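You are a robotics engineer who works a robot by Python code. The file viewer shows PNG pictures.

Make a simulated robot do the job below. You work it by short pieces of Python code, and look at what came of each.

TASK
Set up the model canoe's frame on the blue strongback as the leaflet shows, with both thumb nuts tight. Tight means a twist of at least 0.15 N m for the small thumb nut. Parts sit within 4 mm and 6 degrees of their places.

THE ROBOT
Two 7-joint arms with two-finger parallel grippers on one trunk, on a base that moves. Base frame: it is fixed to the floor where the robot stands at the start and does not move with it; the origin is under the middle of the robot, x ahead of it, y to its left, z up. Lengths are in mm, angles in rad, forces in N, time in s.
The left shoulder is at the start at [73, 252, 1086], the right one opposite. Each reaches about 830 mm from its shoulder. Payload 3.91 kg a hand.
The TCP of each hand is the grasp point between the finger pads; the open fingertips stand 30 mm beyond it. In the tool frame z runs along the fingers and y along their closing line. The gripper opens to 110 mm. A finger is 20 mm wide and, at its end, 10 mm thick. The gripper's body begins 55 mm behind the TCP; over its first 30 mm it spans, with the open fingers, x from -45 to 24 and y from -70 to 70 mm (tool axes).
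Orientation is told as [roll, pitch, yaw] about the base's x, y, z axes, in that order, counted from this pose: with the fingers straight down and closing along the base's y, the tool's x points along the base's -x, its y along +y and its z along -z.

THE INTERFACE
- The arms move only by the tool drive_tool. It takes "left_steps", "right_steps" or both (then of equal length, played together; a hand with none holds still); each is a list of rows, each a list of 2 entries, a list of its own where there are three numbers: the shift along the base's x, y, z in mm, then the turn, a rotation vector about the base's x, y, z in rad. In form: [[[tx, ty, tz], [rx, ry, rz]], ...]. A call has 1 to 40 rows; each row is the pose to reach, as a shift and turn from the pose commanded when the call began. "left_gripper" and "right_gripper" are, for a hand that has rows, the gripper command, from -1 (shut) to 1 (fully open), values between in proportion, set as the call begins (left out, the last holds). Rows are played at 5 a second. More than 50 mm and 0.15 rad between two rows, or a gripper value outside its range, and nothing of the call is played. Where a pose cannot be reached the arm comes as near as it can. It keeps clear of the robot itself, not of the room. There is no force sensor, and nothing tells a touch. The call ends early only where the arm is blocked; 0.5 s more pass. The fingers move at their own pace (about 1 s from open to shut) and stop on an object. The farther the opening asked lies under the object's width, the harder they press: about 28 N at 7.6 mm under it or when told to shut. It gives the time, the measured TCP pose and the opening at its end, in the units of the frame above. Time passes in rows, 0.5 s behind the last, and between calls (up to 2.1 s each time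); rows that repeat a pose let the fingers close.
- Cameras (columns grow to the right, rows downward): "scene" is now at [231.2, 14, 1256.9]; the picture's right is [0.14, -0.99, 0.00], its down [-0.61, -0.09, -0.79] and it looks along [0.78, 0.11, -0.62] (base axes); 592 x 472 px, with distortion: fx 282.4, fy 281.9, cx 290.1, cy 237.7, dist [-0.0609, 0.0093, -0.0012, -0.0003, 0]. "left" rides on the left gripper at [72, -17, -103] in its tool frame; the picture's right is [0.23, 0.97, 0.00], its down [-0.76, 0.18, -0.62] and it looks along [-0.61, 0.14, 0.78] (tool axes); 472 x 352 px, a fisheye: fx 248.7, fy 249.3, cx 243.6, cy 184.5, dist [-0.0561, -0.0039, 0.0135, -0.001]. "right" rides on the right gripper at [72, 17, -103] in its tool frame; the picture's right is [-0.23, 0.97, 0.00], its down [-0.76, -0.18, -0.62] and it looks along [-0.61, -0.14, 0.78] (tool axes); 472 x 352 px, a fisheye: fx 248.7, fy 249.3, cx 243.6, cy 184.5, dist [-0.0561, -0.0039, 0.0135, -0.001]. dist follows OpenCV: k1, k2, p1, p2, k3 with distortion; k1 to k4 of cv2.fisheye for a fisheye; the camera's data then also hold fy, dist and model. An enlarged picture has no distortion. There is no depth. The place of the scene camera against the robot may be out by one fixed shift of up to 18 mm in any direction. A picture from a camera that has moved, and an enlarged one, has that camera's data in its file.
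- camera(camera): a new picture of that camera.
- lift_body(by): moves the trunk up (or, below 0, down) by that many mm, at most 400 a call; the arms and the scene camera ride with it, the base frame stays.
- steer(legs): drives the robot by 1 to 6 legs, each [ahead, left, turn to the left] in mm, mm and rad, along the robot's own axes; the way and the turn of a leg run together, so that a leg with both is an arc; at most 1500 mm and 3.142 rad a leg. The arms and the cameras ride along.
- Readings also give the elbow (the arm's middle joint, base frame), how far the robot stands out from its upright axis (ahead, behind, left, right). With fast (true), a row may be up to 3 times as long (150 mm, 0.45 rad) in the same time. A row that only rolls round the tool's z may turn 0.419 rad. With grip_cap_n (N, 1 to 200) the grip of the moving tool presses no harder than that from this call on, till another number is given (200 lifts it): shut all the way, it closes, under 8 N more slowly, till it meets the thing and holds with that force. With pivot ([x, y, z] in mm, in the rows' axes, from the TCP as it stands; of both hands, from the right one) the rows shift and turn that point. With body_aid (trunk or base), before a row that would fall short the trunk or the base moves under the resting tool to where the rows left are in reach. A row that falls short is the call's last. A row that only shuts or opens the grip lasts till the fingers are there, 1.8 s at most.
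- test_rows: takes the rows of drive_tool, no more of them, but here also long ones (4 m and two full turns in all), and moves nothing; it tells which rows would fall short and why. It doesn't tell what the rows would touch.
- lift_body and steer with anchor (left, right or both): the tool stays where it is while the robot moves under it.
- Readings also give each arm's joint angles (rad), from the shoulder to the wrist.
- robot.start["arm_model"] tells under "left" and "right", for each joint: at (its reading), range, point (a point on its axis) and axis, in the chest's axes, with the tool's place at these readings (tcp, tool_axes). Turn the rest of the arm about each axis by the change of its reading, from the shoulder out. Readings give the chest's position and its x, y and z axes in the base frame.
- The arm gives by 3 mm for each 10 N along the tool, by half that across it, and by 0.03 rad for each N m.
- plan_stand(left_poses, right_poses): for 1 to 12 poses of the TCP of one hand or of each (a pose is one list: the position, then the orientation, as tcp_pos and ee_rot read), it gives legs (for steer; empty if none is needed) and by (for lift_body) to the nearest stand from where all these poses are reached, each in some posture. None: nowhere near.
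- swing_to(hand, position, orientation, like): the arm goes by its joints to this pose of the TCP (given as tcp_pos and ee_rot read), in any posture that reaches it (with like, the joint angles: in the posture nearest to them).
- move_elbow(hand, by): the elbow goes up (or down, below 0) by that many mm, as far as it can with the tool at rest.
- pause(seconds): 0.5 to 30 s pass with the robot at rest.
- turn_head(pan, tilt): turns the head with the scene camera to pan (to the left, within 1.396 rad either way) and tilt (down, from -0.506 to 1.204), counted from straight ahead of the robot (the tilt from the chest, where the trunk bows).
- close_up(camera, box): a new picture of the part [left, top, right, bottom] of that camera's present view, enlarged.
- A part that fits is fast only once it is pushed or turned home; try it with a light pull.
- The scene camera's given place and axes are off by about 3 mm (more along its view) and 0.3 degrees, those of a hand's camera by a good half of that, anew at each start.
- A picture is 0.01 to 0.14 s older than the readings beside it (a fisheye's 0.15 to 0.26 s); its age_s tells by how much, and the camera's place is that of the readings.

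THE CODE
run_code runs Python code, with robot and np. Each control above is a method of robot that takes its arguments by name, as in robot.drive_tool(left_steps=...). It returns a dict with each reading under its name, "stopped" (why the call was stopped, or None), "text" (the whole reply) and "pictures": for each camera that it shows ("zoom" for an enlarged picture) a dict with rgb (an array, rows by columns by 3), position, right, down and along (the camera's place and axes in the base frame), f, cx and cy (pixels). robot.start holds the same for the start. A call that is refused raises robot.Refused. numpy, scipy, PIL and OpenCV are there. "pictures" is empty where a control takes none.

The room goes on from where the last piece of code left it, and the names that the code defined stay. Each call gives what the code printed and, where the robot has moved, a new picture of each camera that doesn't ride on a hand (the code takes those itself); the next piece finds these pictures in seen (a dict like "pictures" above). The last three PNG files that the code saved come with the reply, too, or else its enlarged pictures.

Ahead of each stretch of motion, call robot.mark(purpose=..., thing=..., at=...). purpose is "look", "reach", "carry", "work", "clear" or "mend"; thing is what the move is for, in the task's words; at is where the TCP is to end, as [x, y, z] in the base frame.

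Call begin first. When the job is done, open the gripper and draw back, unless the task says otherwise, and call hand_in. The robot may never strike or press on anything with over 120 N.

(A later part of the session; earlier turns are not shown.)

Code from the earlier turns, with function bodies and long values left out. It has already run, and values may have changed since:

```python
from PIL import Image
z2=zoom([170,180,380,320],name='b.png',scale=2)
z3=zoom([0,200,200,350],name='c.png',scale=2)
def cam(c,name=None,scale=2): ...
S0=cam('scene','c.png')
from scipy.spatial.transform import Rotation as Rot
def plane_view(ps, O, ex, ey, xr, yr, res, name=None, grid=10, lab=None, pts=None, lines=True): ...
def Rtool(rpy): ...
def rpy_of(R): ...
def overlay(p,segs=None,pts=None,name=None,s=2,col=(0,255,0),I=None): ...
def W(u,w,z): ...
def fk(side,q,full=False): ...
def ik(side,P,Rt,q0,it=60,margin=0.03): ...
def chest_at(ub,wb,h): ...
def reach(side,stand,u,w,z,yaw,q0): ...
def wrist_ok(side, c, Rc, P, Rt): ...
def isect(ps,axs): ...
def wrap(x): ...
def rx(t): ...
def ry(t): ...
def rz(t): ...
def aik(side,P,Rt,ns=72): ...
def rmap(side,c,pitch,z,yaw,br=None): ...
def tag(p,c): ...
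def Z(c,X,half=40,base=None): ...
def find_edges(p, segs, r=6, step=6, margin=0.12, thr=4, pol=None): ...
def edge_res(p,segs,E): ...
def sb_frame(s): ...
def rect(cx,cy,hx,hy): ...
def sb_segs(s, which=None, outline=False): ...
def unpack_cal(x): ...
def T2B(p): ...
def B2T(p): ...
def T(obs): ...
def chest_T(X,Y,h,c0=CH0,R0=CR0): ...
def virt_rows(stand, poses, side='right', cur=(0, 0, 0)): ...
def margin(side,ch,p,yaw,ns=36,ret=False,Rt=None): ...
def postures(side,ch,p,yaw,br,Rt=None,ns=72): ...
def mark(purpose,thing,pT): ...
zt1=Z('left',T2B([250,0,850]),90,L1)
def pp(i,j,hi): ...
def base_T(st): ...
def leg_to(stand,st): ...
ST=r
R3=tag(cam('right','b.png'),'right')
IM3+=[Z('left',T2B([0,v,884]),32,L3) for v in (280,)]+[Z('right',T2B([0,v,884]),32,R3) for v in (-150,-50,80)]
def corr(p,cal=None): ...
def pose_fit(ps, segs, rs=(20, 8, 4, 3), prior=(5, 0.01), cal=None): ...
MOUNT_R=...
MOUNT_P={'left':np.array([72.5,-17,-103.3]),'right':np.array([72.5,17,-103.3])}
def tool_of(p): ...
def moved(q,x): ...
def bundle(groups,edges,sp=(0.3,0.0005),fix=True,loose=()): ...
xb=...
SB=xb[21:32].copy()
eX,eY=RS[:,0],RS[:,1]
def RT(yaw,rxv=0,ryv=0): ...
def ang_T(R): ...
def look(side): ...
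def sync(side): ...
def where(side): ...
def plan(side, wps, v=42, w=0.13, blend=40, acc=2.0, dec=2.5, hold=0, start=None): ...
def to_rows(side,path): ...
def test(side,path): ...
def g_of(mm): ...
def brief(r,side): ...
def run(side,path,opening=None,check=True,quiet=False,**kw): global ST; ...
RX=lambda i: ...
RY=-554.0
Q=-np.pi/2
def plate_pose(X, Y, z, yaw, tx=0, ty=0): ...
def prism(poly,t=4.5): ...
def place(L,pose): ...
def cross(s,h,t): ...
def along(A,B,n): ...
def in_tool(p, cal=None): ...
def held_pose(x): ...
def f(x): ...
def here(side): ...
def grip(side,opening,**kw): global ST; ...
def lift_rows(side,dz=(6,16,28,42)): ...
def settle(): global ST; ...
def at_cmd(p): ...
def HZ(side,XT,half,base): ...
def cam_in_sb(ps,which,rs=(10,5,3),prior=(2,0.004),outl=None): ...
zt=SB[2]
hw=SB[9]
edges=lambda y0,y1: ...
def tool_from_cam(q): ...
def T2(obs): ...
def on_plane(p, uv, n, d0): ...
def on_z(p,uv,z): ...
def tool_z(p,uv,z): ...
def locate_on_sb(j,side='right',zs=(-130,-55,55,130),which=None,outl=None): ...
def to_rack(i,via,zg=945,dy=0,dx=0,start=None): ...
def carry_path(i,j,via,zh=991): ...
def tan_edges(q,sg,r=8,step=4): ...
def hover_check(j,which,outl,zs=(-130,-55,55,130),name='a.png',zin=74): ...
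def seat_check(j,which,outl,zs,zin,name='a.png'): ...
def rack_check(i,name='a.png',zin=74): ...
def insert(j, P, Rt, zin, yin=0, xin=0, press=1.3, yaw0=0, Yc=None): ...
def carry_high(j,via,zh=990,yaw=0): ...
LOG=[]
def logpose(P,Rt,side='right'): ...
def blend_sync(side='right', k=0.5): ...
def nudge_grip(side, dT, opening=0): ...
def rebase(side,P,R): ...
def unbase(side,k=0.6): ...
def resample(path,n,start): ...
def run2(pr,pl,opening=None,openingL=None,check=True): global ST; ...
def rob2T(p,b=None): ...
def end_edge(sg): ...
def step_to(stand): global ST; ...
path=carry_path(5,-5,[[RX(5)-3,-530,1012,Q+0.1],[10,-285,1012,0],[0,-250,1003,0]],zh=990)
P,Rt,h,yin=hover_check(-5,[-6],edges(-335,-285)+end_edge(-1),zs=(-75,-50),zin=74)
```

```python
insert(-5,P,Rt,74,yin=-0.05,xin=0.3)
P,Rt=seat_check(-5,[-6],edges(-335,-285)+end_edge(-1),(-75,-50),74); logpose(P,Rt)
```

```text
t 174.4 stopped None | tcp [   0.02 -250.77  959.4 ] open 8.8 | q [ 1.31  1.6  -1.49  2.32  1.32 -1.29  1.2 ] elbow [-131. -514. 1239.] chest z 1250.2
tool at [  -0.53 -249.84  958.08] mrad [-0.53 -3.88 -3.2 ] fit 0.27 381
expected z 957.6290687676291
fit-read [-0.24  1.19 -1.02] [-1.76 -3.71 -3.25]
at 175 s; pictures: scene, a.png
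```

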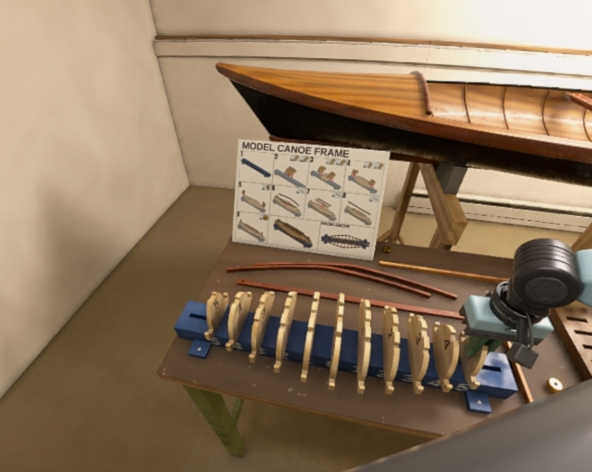

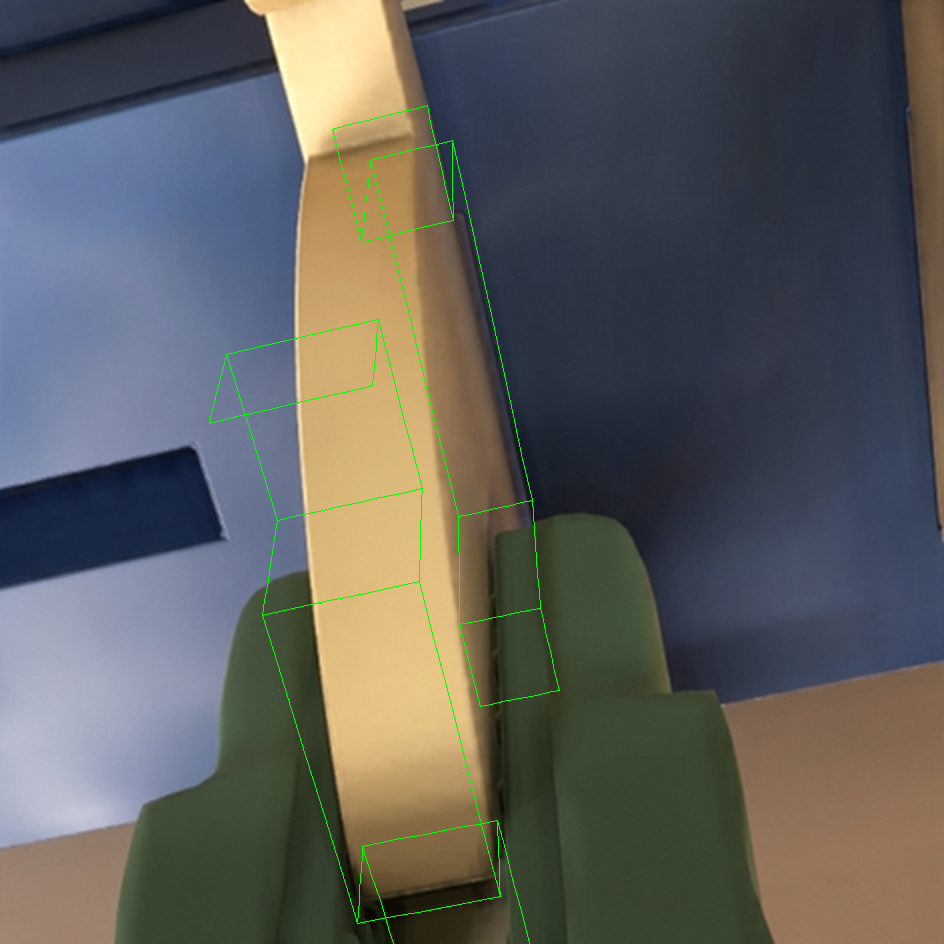

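```python
mark('clear','mould 5',[0,-250,1015]); grip('right',22); unbase('right',0.6)
mark('reach','stem',[RX(0),RY,945])
X=RX(0)+0.7; Y=RY-0.3
path=plan('right',[[0,-250,1025,0],[-20,-390,1035,-0.9],[X,Y+40,1028,Q],[X,Y,1008,Q],[X,Y,945,Q]],blend=[30,60,25,20],dec=4,acc=1.5)
print(np.array(path)[-8:,:4])
run('right',path); settle()
stem=[(-22,-20),(-22,0),(-30,0),(-30,80),(0,80),(10,79),(20,75),(30,67),(40,51),(46,28),(47,0),(22,0),(22,-20)]
b=at_cmd(tag(cam('right'),'right')); h=HZ('right',[RX(0),RY,930],70,b)
overlay(in_tool(h),np.r_[place(prism(stem,4.3),held_pose([0,0,74,0,0,0])),place([[(-14,0,80),(-14,0,104)]],held_pose([0,0,74,0,0,0]))],name='a.png')
```

```text
t 175.5 stopped None | tcp [  -0.22 -250.56  956.4 ] open 21.5 | q [ 1.3   1.6  -1.49  2.32  1.32 -1.29  1.21] elbow [-131. -514. 1239.] chest z 1250.2
[[ -53.41 -454.08 1031.39   -1.25]
 [ -65.46 -477.2  1030.09   -1.37]
 [ -77.51 -500.34 1028.78   -1.5 ]
 [ -84.8  -535.03 1017.63   -1.57]
 [ -84.8  -554.22  990.34   -1.57]
 [ -84.8  -554.3   965.15   -1.57]
 [ -84.8  -554.3   950.04   -1.57]
 [ -84.8  -554.3   945.     -1.57]]
t 179.8 stopped None | tcp [ -83.82 -555.22  946.1 ] open 21.5 | q [ 1.59  2.31 -1.89  1.95  1.52 -1.11  1.64] elbow [-364. -548. 1271.] chest z 1250.1
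at 180 s; pictures: scene, a.png
```

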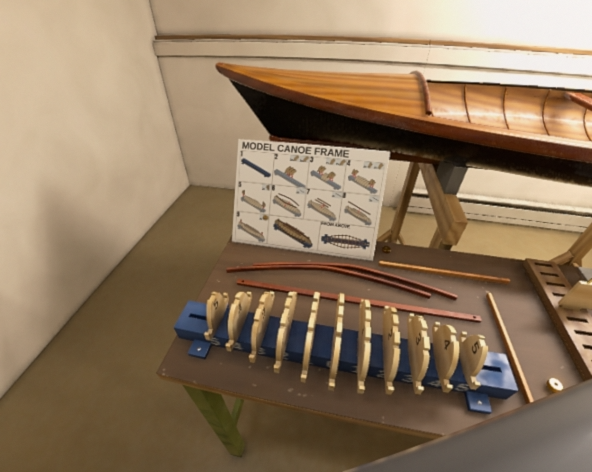

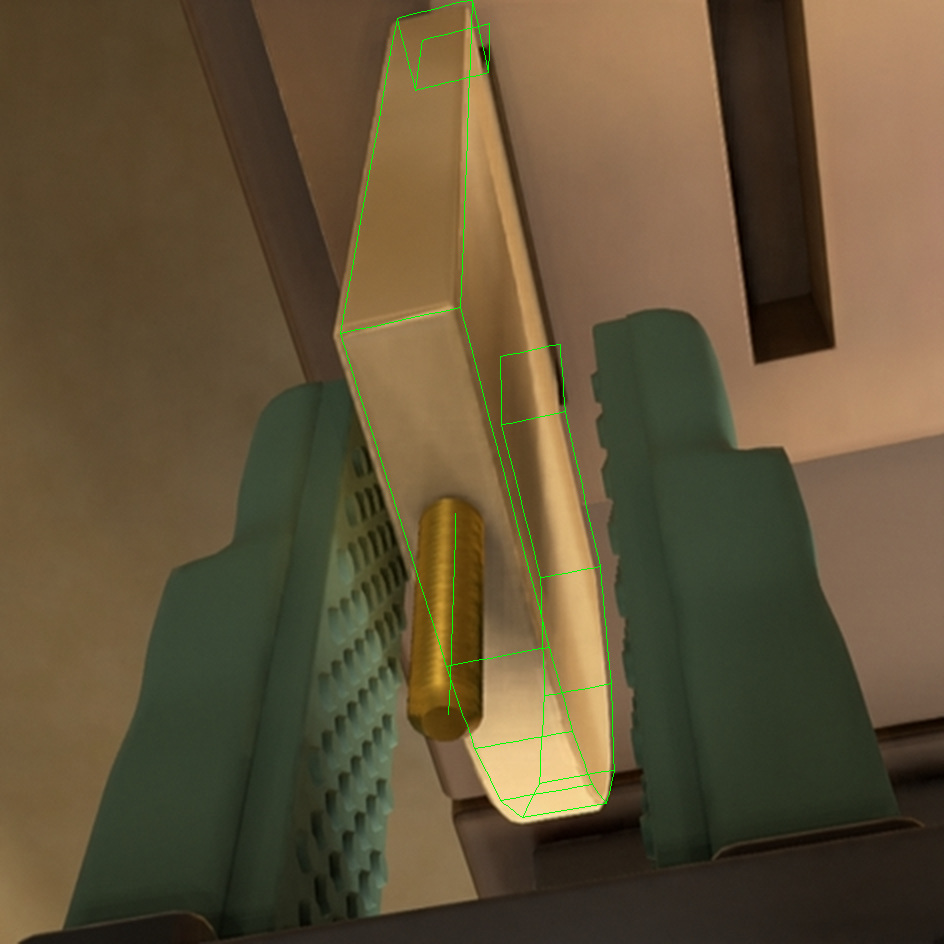

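```python
grip('right',0)
mark('carry','stem',[0,-298,958])
s=here('right'); up=lift_rows('right')
path=up+plan('right',[[s[0],s[1],1010,Q],[-3,-335,1012,Q],[0,-298,1003,Q],[0,-298,990,Q]],blend=[18,40,20],start=up[-1],acc=1,dec=4)
run('right',path); settle()
def stem_check(sg,zin,name='a.png',fit_only=False):
    b=at_cmd(tag(cam('right'),'right')); Yc=sg*SB[7]
    hs=[HZ('right',[x,Yc+sg*y,884],36,b) for x,y in ((0,0),(28,10),(-28,10),(0,-30))]
    O_,R_=sb_frame(SB); sx=-sg     # the camera stands on this side of the stem (in X)
    L=[[[s*hw,sg*270,zt],[s*hw,sg*338,zt]] for s in (-1,1)]+[[[sx*8,sg*SB[10],zt],[sx*hw,sg*SB[10],zt]],[[-sx*25,sg*SB[10],zt],[-sx*hw,sg*SB[10],zt]]]
    if not fit_only: L+=[[[sx*SB[6]/2,Yc-SB[8]/2,zt],[sx*SB[6]/2,Yc+SB[8]/2,zt]],[[sx*SB[6]/2,Yc-sg*SB[8]/2,zt],[sx*2,Yc-sg*SB[8]/2,zt]]]
    sgs=T2B(np.array(L,float).reshape(-1,3)).reshape(-1,2,3)
    x,Es,e=pose_fit(hs,sgs,rs=(14,6,3),prior=(0.5,0.001)); P,Rt=tool_from_cam(moved(corr(b),x))
    print('tool at',B2T(P),'mrad',(ang_T(Rt)-[sg*np.pi/2,0,0])*1000,'fit',round(e,2),sum(map(len,Es)))
    h=HZ('right',[0,Yc,890],55,b); hc=moved(corr(h),x)
    tb=[(-30,80),(-30,0),(-22,0),(-22,-20),(-19.2,-26),(19.2,-26),(22,-20),(22,0)]
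    Ls=np.array([[(A[0],4.3,A[1]),(B[0],4.3,B[1])] for A,B in zip(tb[:-1],tb[1:])])
    I=overlay(in_tool(h),place(Ls,held_pose([0,0,zin,0,0,0]))); overlay(hc,np.r_[sb_segs(SB,which=[6*sg]),sgs],I=I,col=(255,255,0),name=name)
    E=tan_edges(in_tool(hs[0]),place([[(-14,4.3,-26),(12,4.3,-26)]],held_pose([0,0,zin,0,0,0])))
    pts=tool_z(hs[0],E[:,2:4]*2+0.5,zin+26); yin=np.median(pts[:,1])-4.3; print('tab y in hand',yin.round(2),'spread',pts[:,1].std().round(2),len(E))
    print('tab end in T',B2T(P+Rt@[0,yin,zin+26])); return P,Rt,yin
P,Rt,yin=stem_check(-1,74.5); logpose(P,Rt)
```

```text
t 180.8 stopped None | tcp [ -83.69 -555.17  946.3 ] open 8.2 | q [ 1.59  2.31 -1.89  1.95  1.52 -1.11  1.65] elbow [-364. -548. 1271.] chest z 1250.1
t 184.0 stopped None | tcp [   0.89 -297.98  990.4 ] open 8.3 | q [ 1.48  1.77 -1.57  2.32  1.42 -1.33  2.59] elbow [-179. -534. 1255.] chest z 1250.5
tool at [  -0.33 -297.32  989.19] mrad [ -1.72   1.12 -14.92] fit 0.38 283
tab y in hand -0.09 spread 0.02 40
tab end in T [   1.08 -297.2   888.7 ]
fit-read [-1.11  0.99 -1.26] [  1.52  -3.53 -11.78]
at 185 s; pictures: scene, a.png
```

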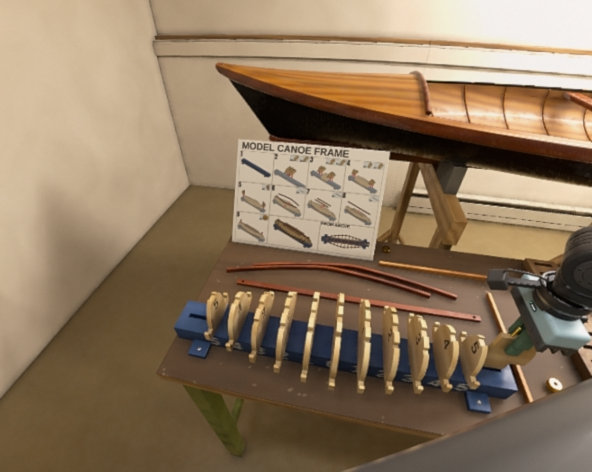

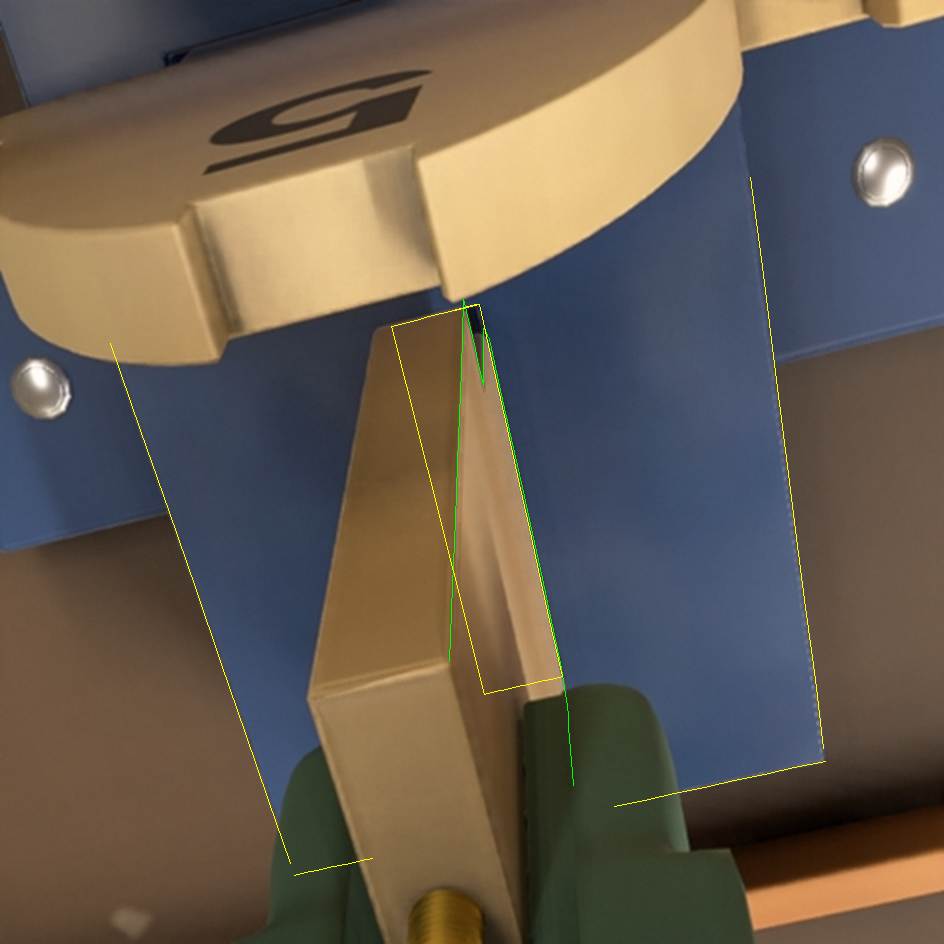

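```python
def read_pose(side='right'):
    _,P2,R2=look(side); P=(P2+np.array(ST[side+'_tcp_pos']))/2
    return P,Rot.concatenate([Rot.from_matrix(R2),Rot.from_matrix(Rtool(ST[side+'_ee_rot']))]).mean().as_matrix()
def at_pose(p,P,R):
    s=p['cam']; p['R0']=MOUNT_R[s]@R.T; p['pos0']=P+R@MOUNT_P[s]; return p
def stem_check(sg,zin,name='a.png'):
    P0,R0_=read_pose(); R0_=rz(-0.0025)@R0_
    b=at_pose(tag(cam('right'),'right'),P0,R0_); Yc=sg*SB[7]
    hs=[at_pose(Z('right',T2B([x,Yc+sg*y,884]),30,b),P0,R0_) for x,y in ((0,-5),(28,15),(-28,10))]
    sx=-sg
    L=[[[sx*hw,sg*272,zt],[sx*hw,sg*338,zt]],[[-sx*hw,sg*276,zt],[-sx*hw,sg*330,zt]],[[sx*19,sg*SB[10],zt],[sx*hw,sg*SB[10],zt]]]
    sgs=T2B(np.array(L,float).reshape(-1,3)).reshape(-1,2,3)
    x,Es,e=pose_fit(hs,sgs,rs=(14,6,3),prior=(1,0.0002)); P,Rt=tool_from_cam(moved(corr(b),x))
    print('tool at',B2T(P),'mrad',(ang_T(Rt)-[sg*np.pi/2,0,0])*1000,'fit',round(e,2),sum(map(len,Es)))
    h=hs[0]; hc=moved(corr(h),x)
    tb=[(-30,80),(-30,0),(-22,0),(-22,-20),(-19.2,-26),(19.2,-26),(22,-20),(22,0)]
    Ls=np.array([[(A[0],4.3,A[1]),(B[0],4.3,B[1])] for A,B in zip(tb[:-1],tb[1:])])
    I=overlay(in_tool(h),place(Ls,held_pose([0,0,zin,0,0,0]))); overlay(hc,np.r_[sb_segs(SB,which=[6*sg]),sgs],I=I,col=(255,255,0),name=name)
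    Image.fromarray(h['rgb']).resize((944,944),Image.LANCZOS).save('b.png')
    E=tan_edges(in_tool(hs[0]),place([[(-14,4.3,-26),(12,4.3,-26)]],held_pose([0,0,zin,0,0,0])))
    pts=tool_z(hs[0],E[:,2:4]*2+0.5,zin+26); yin=np.median(pts[:,1])-4.3; print('tab y in hand',yin.round(2),'spread',pts[:,1].std().round(2),len(E))
    print('tab end in T',B2T(P+Rt@[0,yin,zin+26])); return P,Rt,yin
LOG.pop()
P,Rt,yin=stem_check(-1,74.5)
```

```text
tool at [   1.09 -297.67  989.3 ] mrad [-5.79  4.62 -3.16] fit 0.36 102
tab y in hand -0.12 spread 0.01 40
tab end in T [   1.29 -297.2   888.8 ]
at 185 s; pictures: a.png, b.png
```

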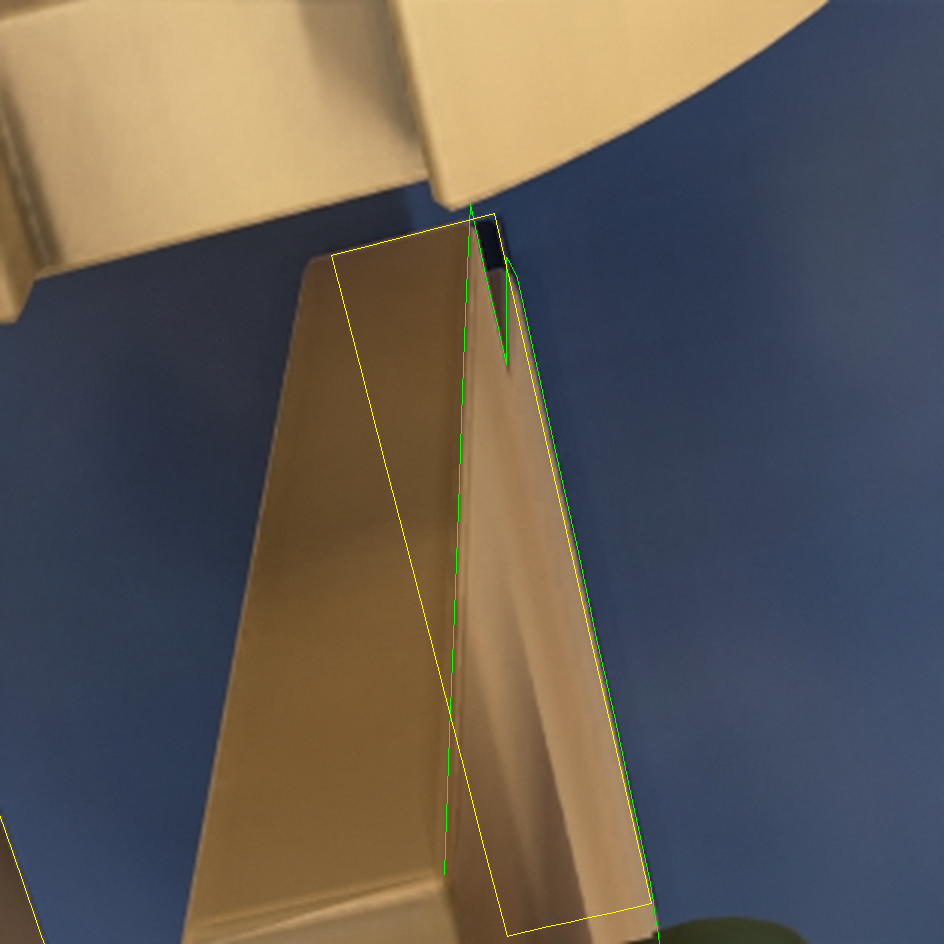

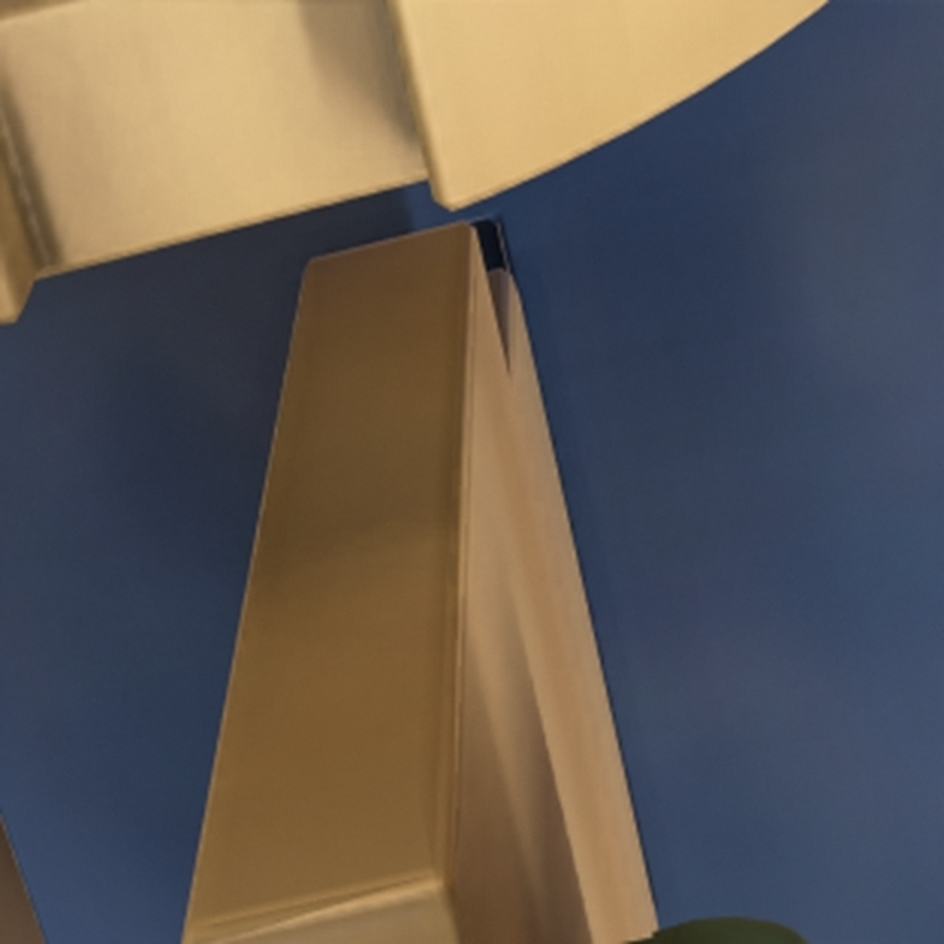

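```python
insert(-6,P,Rt,74.5,yin=-0.2,xin=0.6,yaw0=Q,Yc=-SB[7])
P,Rt,yin=stem_check(-1,74.5)
```

```text
t 186.4 stopped None | tcp [  -0.4  -298.75  958.9 ] open 8.3 | q [ 1.42  1.74 -1.62  2.29  1.36 -1.24  2.6 ] elbow [-172. -531. 1254.] chest z 1250.5
tool at [   0.12 -298.2   957.61] mrad [4.15 3.04 3.97] fit 0.66 80
tab y in hand -0.6 spread 0.14 37
tab end in T [  -0.89 -297.9   857.12]
at 187 s; pictures: scene, a.png, b.png
```

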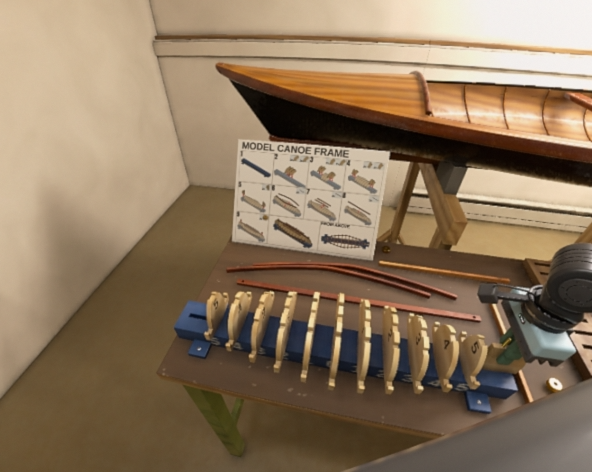

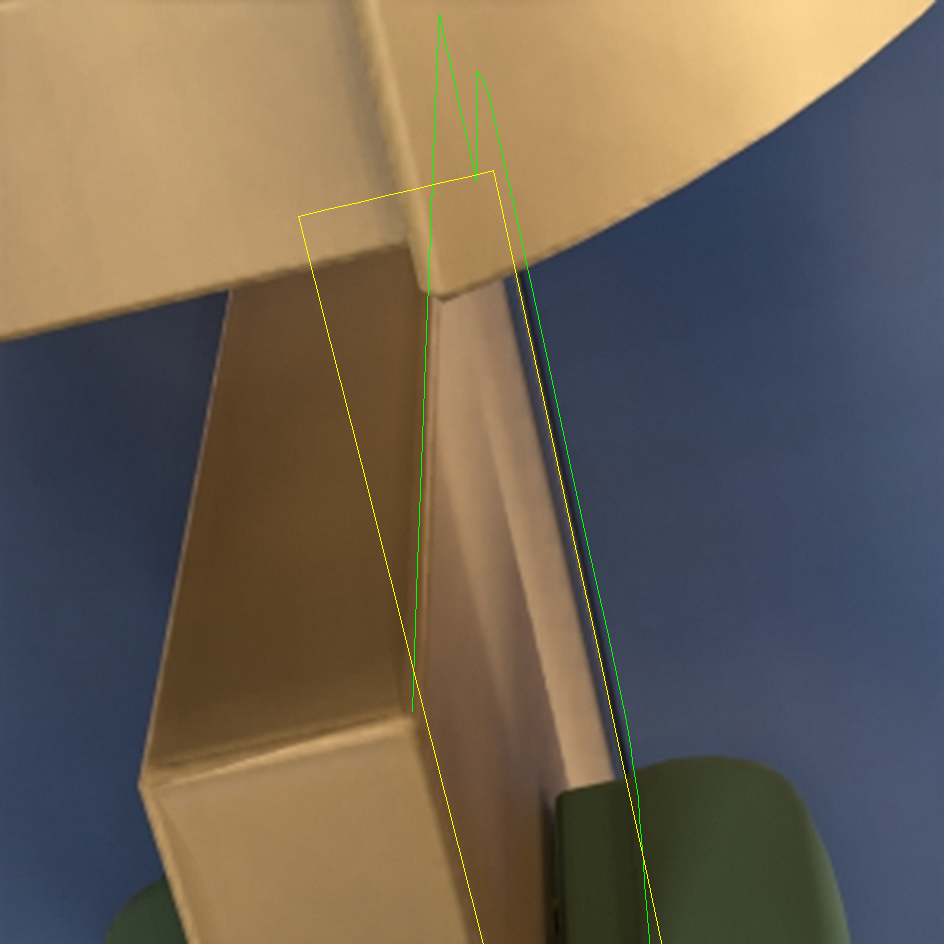

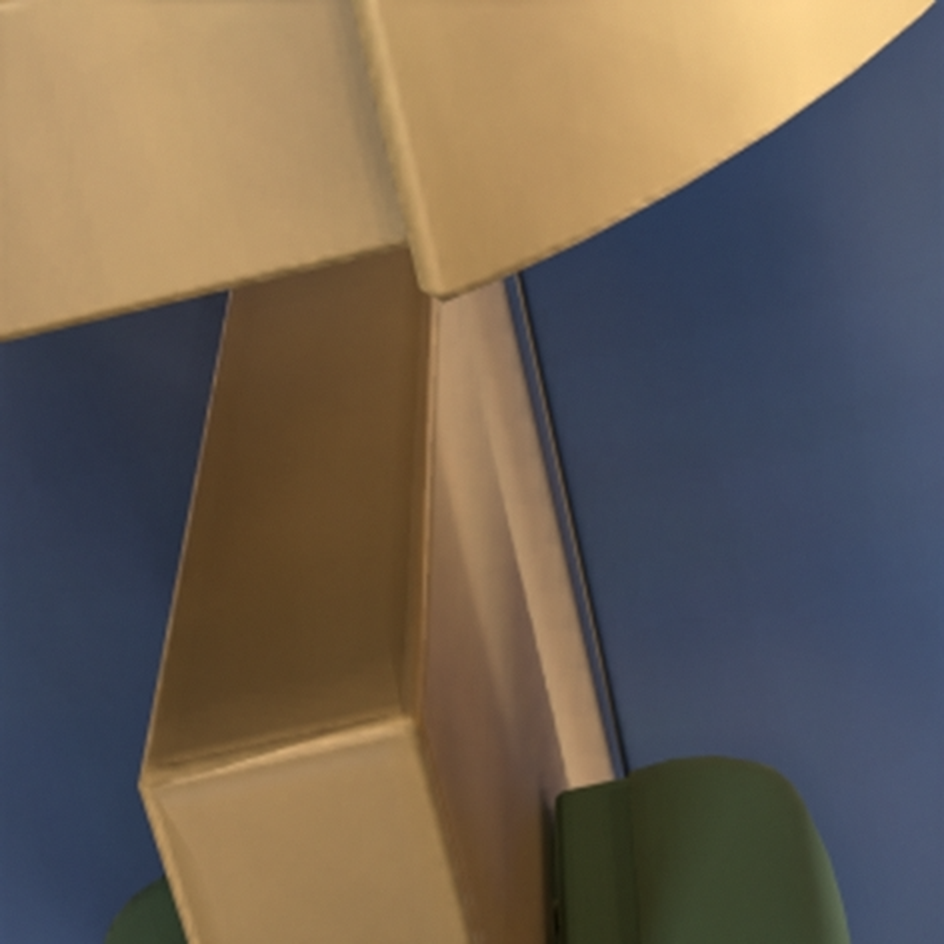

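```python
mark('clear','stem',[0,-298,1025]); grip('right',22); unbase('right',0.6)
mark('reach','stem',[RX(8),RY,945])
X=RX(8)+0.7; Y=RY-0.3
path=plan('right',[[0,-298,1035,Q],[X,Y+50,1030,Q],[X,Y,1008,Q],[X,Y,945,Q]],blend=[30,35,20],dec=4,acc=1.5)
print(np.array(path)[-8:,:4])
run('right',path); settle()
b=at_cmd(tag(cam('right'),'right')); h=HZ('right',[RX(8),RY,930],70,b)
overlay(in_tool(h),np.r_[place(prism(stem,4.3),held_pose([0,0,74,0,0,0])),place([[(-14,0,80),(-14,0,104)]],held_pose([0,0,74,0,0,0]))],name='a.png')
s=here('right'); up=lift_rows('right')
carry=up+plan('right',[[s[0],s[1],1012,Q],[RX(8)-20,-470,1075,Q+0.2],[130,-200,1100,-0.3],[10,270,1097,np.pi/2],[0,298,1082,np.pi/2],[0,298,990,np.pi/2]],blend=[20,60,80,20,14],start=up[-1],acc=1,dec=4)
print(len(carry),test('right',carry))
```

```text
t 187.4 stopped None | tcp [  -0.84 -298.78  959.8 ] open 22.2 | q [ 1.42  1.74 -1.62  2.29  1.35 -1.24  2.6 ] elbow [-171. -536. 1252.] chest z 1250.5
[[ 136.05 -436.13 1031.65   -1.57]
 [ 164.88 -465.4  1030.94   -1.57]
 [ 192.19 -495.89 1029.05   -1.57]
 [ 203.2  -532.85 1017.44   -1.57]
 [ 203.2  -554.16  991.22   -1.57]
 [ 203.2  -554.3   965.54   -1.57]
 [ 203.2  -554.3   950.14   -1.57]
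 [ 203.2  -554.3   945.     -1.57]]
t 190.6 stopped None | tcp [ 203.03 -555.24  946.  ] open 22.2 | q [ 1.31  1.41 -1.44  0.83  1.74 -1.29  1.41] elbow [ -87. -481. 1215.] chest z 1251.6
35 every row is in reach
at 191 s; pictures: scene, a.png
```

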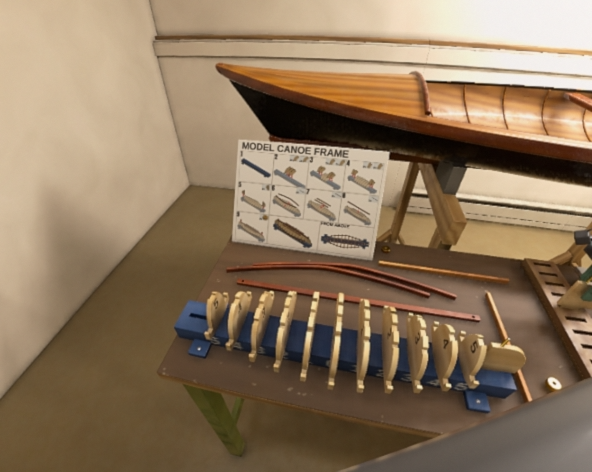

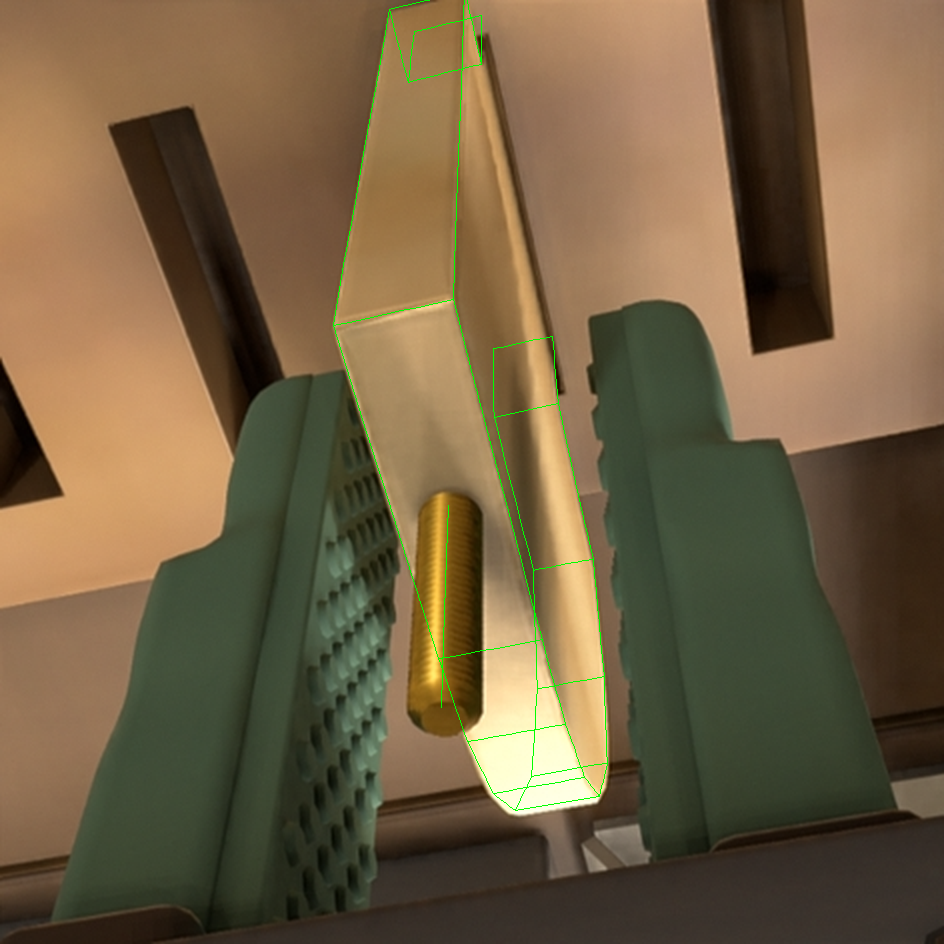

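```python
grip('right',0)
mark('carry','stem',[0,298,958])
run('right',carry); settle()
P,Rt,yin=stem_check(1,74.5)
```

```text
t 191.6 stopped None | tcp [ 203.03 -555.24  946.2 ] open 8.4 | q [ 1.31  1.41 -1.44  0.83  1.74 -1.29  1.41] elbow [ -87. -481. 1215.] chest z 1251.6
t 199.1 stopped None | tcp [ -1.01 298.   991.7 ] open 8.2 | q [ 1.57 -0.17 -1.48  0.91  1.35 -1.55 -0.06] elbow [ -47.   -9. 1192.] chest z 1251.6
tool at [  0.87 298.18 989.61] mrad [0.66 1.55 2.  ] fit 0.17 111
tab y in hand 0.01 spread 0.02 40
tab end in T [  0.66 298.33 889.11]
at 200 s; pictures: scene, a.png, b.png
```

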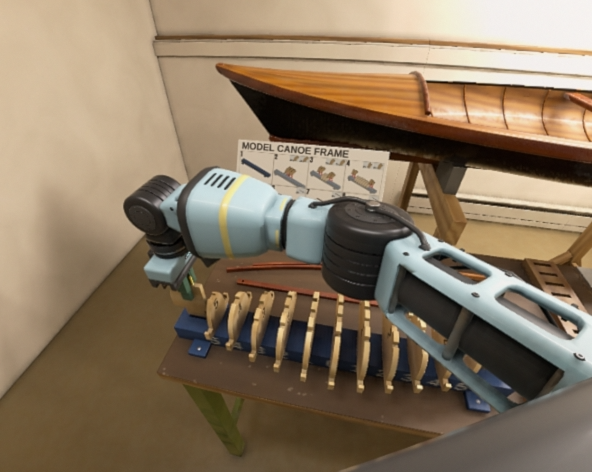

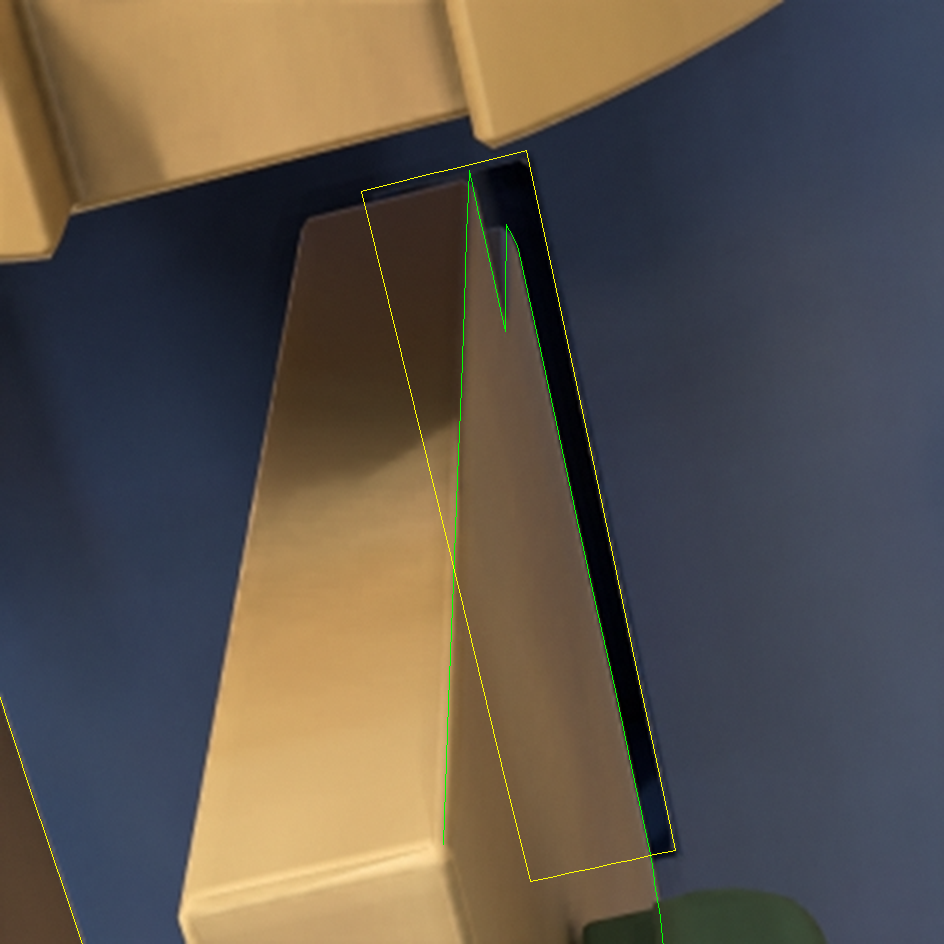

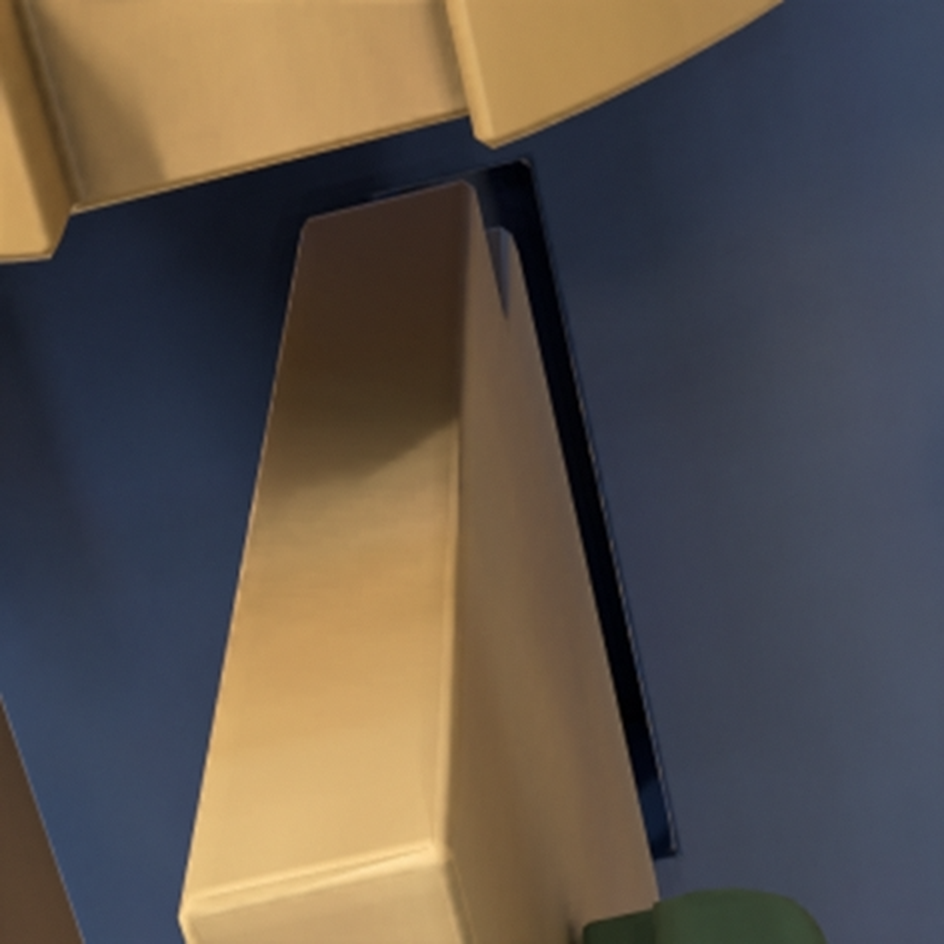

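```python
insert(6,P,Rt,74.5,yin=0.0,xin=-0.2,yaw0=np.pi/2,Yc=SB[7])
P,Rt,yin=stem_check(1,74.5)
S5=tag(cam('scene'),'scene')
zg=[Z('scene',T2B([230,y,850]),50,S5) for y in (-150,200)]
```

```text
t 201.5 stopped None | tcp [ -1.77 296.68 958.3 ] open 8.2 | q [ 1.53 -0.18 -1.53  0.86  1.35 -1.49 -0.08] elbow [ -54.   -2. 1180.] chest z 1251.9
tool at [  0.28 296.06 957.41] mrad [ 0.05 -1.03  0.08] fit 0.26 76
tab y in hand -0.74 spread 0.09 24
tab end in T [  1.01 295.96 856.91]
at 202 s; pictures: scene, a.png, b.png
```

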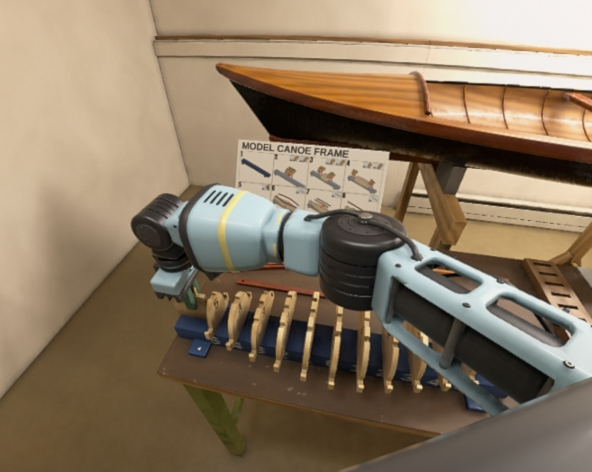

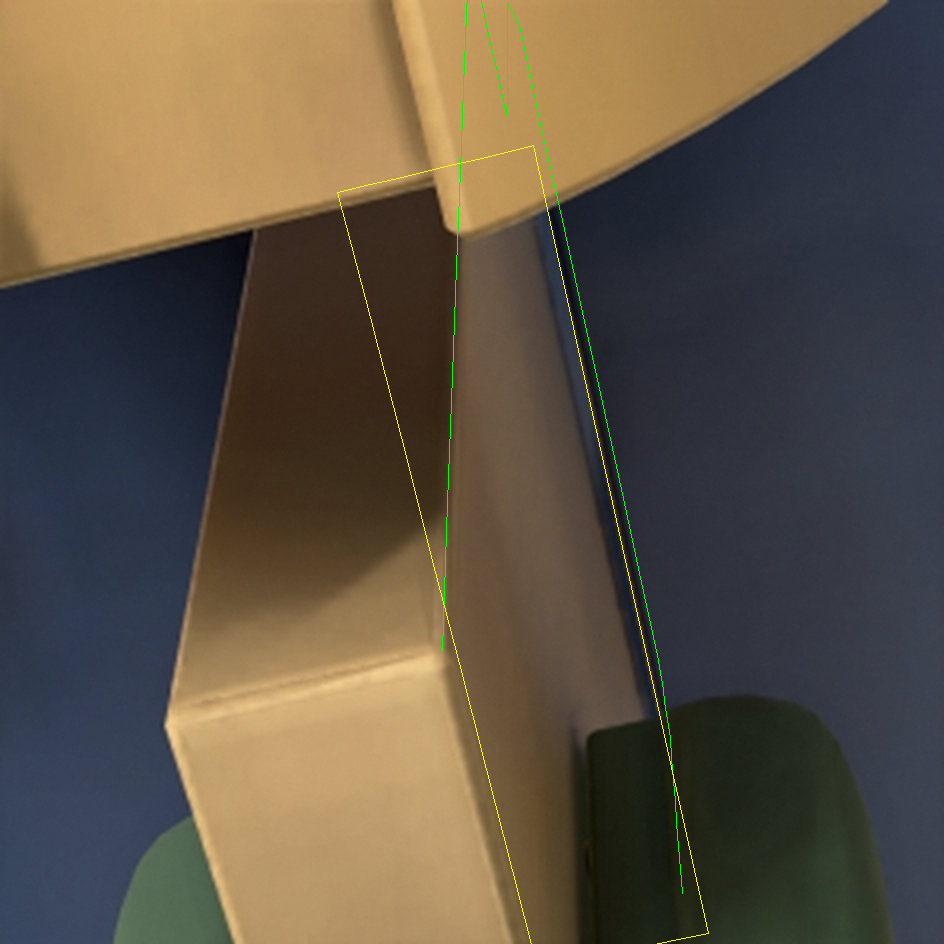

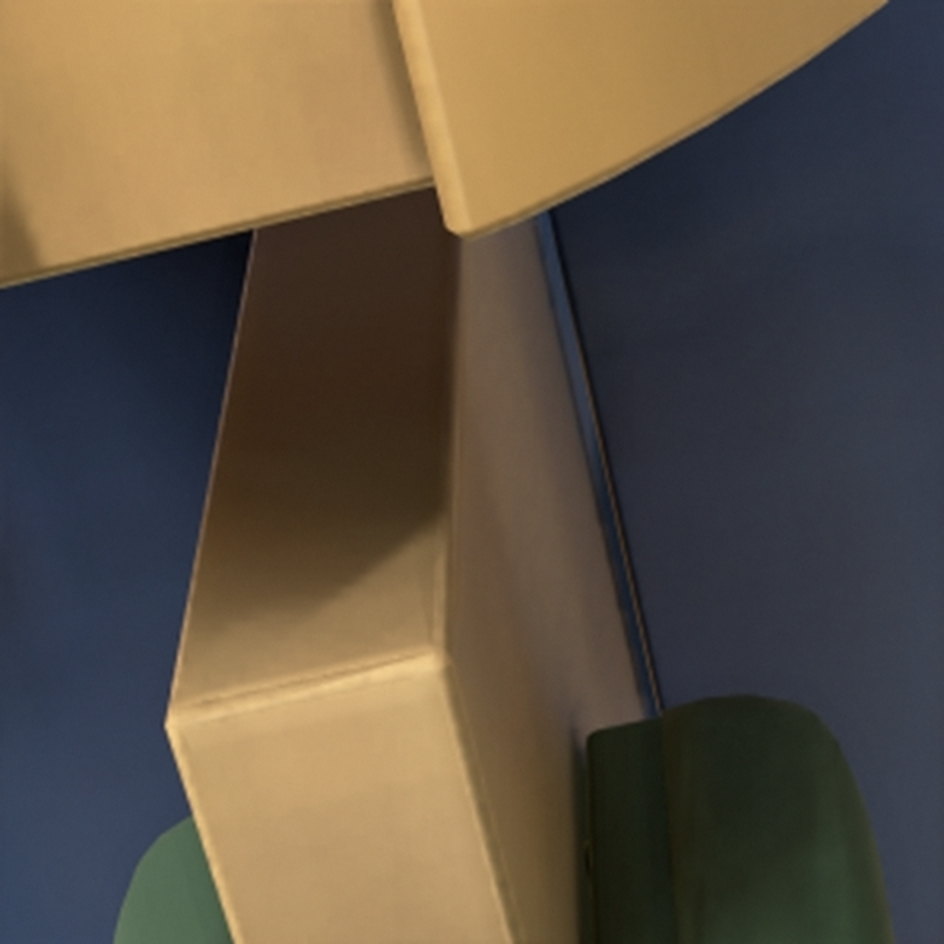

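```python
for L_ in LOG: print(L_[0].round(0),(L_[0]-L_[2]).round(1),((L_[1]-L_[3])*1000).round(1))
A_=np.array([[1,L_[0][1]] for L_ in LOG]); dX=np.array([(L_[0]-L_[2])[0] for L_ in LOG]); print(np.linalg.lstsq(A_,dX,rcond=None)[0]*[1,1000],np.mean([(L_[0]-L_[2]) for L_ in LOG],0),np.mean([(L_[1]-L_[3]) for L_ in LOG],0)*1000)
d_=xb[32:].reshape(-1,6)
zt1c=moved(corr(zt1),d_[2])
plane_view([zt1c],T2B([0,0,851]),-eY,eX,(-340,340),(100,370),0.5,'a.png',grid=10,lab=50,lines=False)
plane_view([corr(R3)]+[corr(p) for p in IM3[6:]],T2B([0,0,851]),-eY,eX,(-340,340),(100,370),0.5,'b.png',grid=10,lab=50,lines=False)
plane_view([corr(S0),corr(z3),corr(z2)],T2B([0,0,851]),-eY,eX,(-340,340),(100,370),0.5,'c.png',grid=10,lab=50,lines=False)
```

```text
[ -0. 100. 958.] [ 0.8  0.7 -0. ] [-1.5 -0.1  5.8]
[  1. 151. 990.] [ 1.   0.6 -0.2] [-0.9  1.2  2.6]
[ -1. 150. 957.] [ 1.9  0.1 -0.6] [-0.9  0.9  4.3]
[  1. 200. 988.] [ 2.   0.8 -1.1] [-0.4  6.1  3.6]
[ -0. 200. 957.] [ 1.3  1.  -0. ] [-1.1  1.6  2.1]
[  2. 250. 989.] [ 0.9  0.5 -0.7] [-1.2  3.8  1.5]
[ -0. 250. 958.] [ 1.5  0.7 -0.6] [-0.7  1.8  1.3]
[  -0. -199.  989.] [-0.3  0.8 -0.4] [-3.   1.3 -1.4]
[  -1. -200.  958.] [-0.3  0.6 -0.3] [-3.1 -0.2 -2.8]
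[  -0. -250.  990.] [-0.9  0.9 -0.6] [-2.3 -3.8 -5.7]
[  -1. -250.  958.] [-0.2  1.2 -1. ] [-1.8 -3.7 -3.3]
[0.55 4.21] [ 0.7   0.72 -0.5 ] [-1.54  0.8   0.73]
at 202 s; pictures: a.png, b.png, c.png
```

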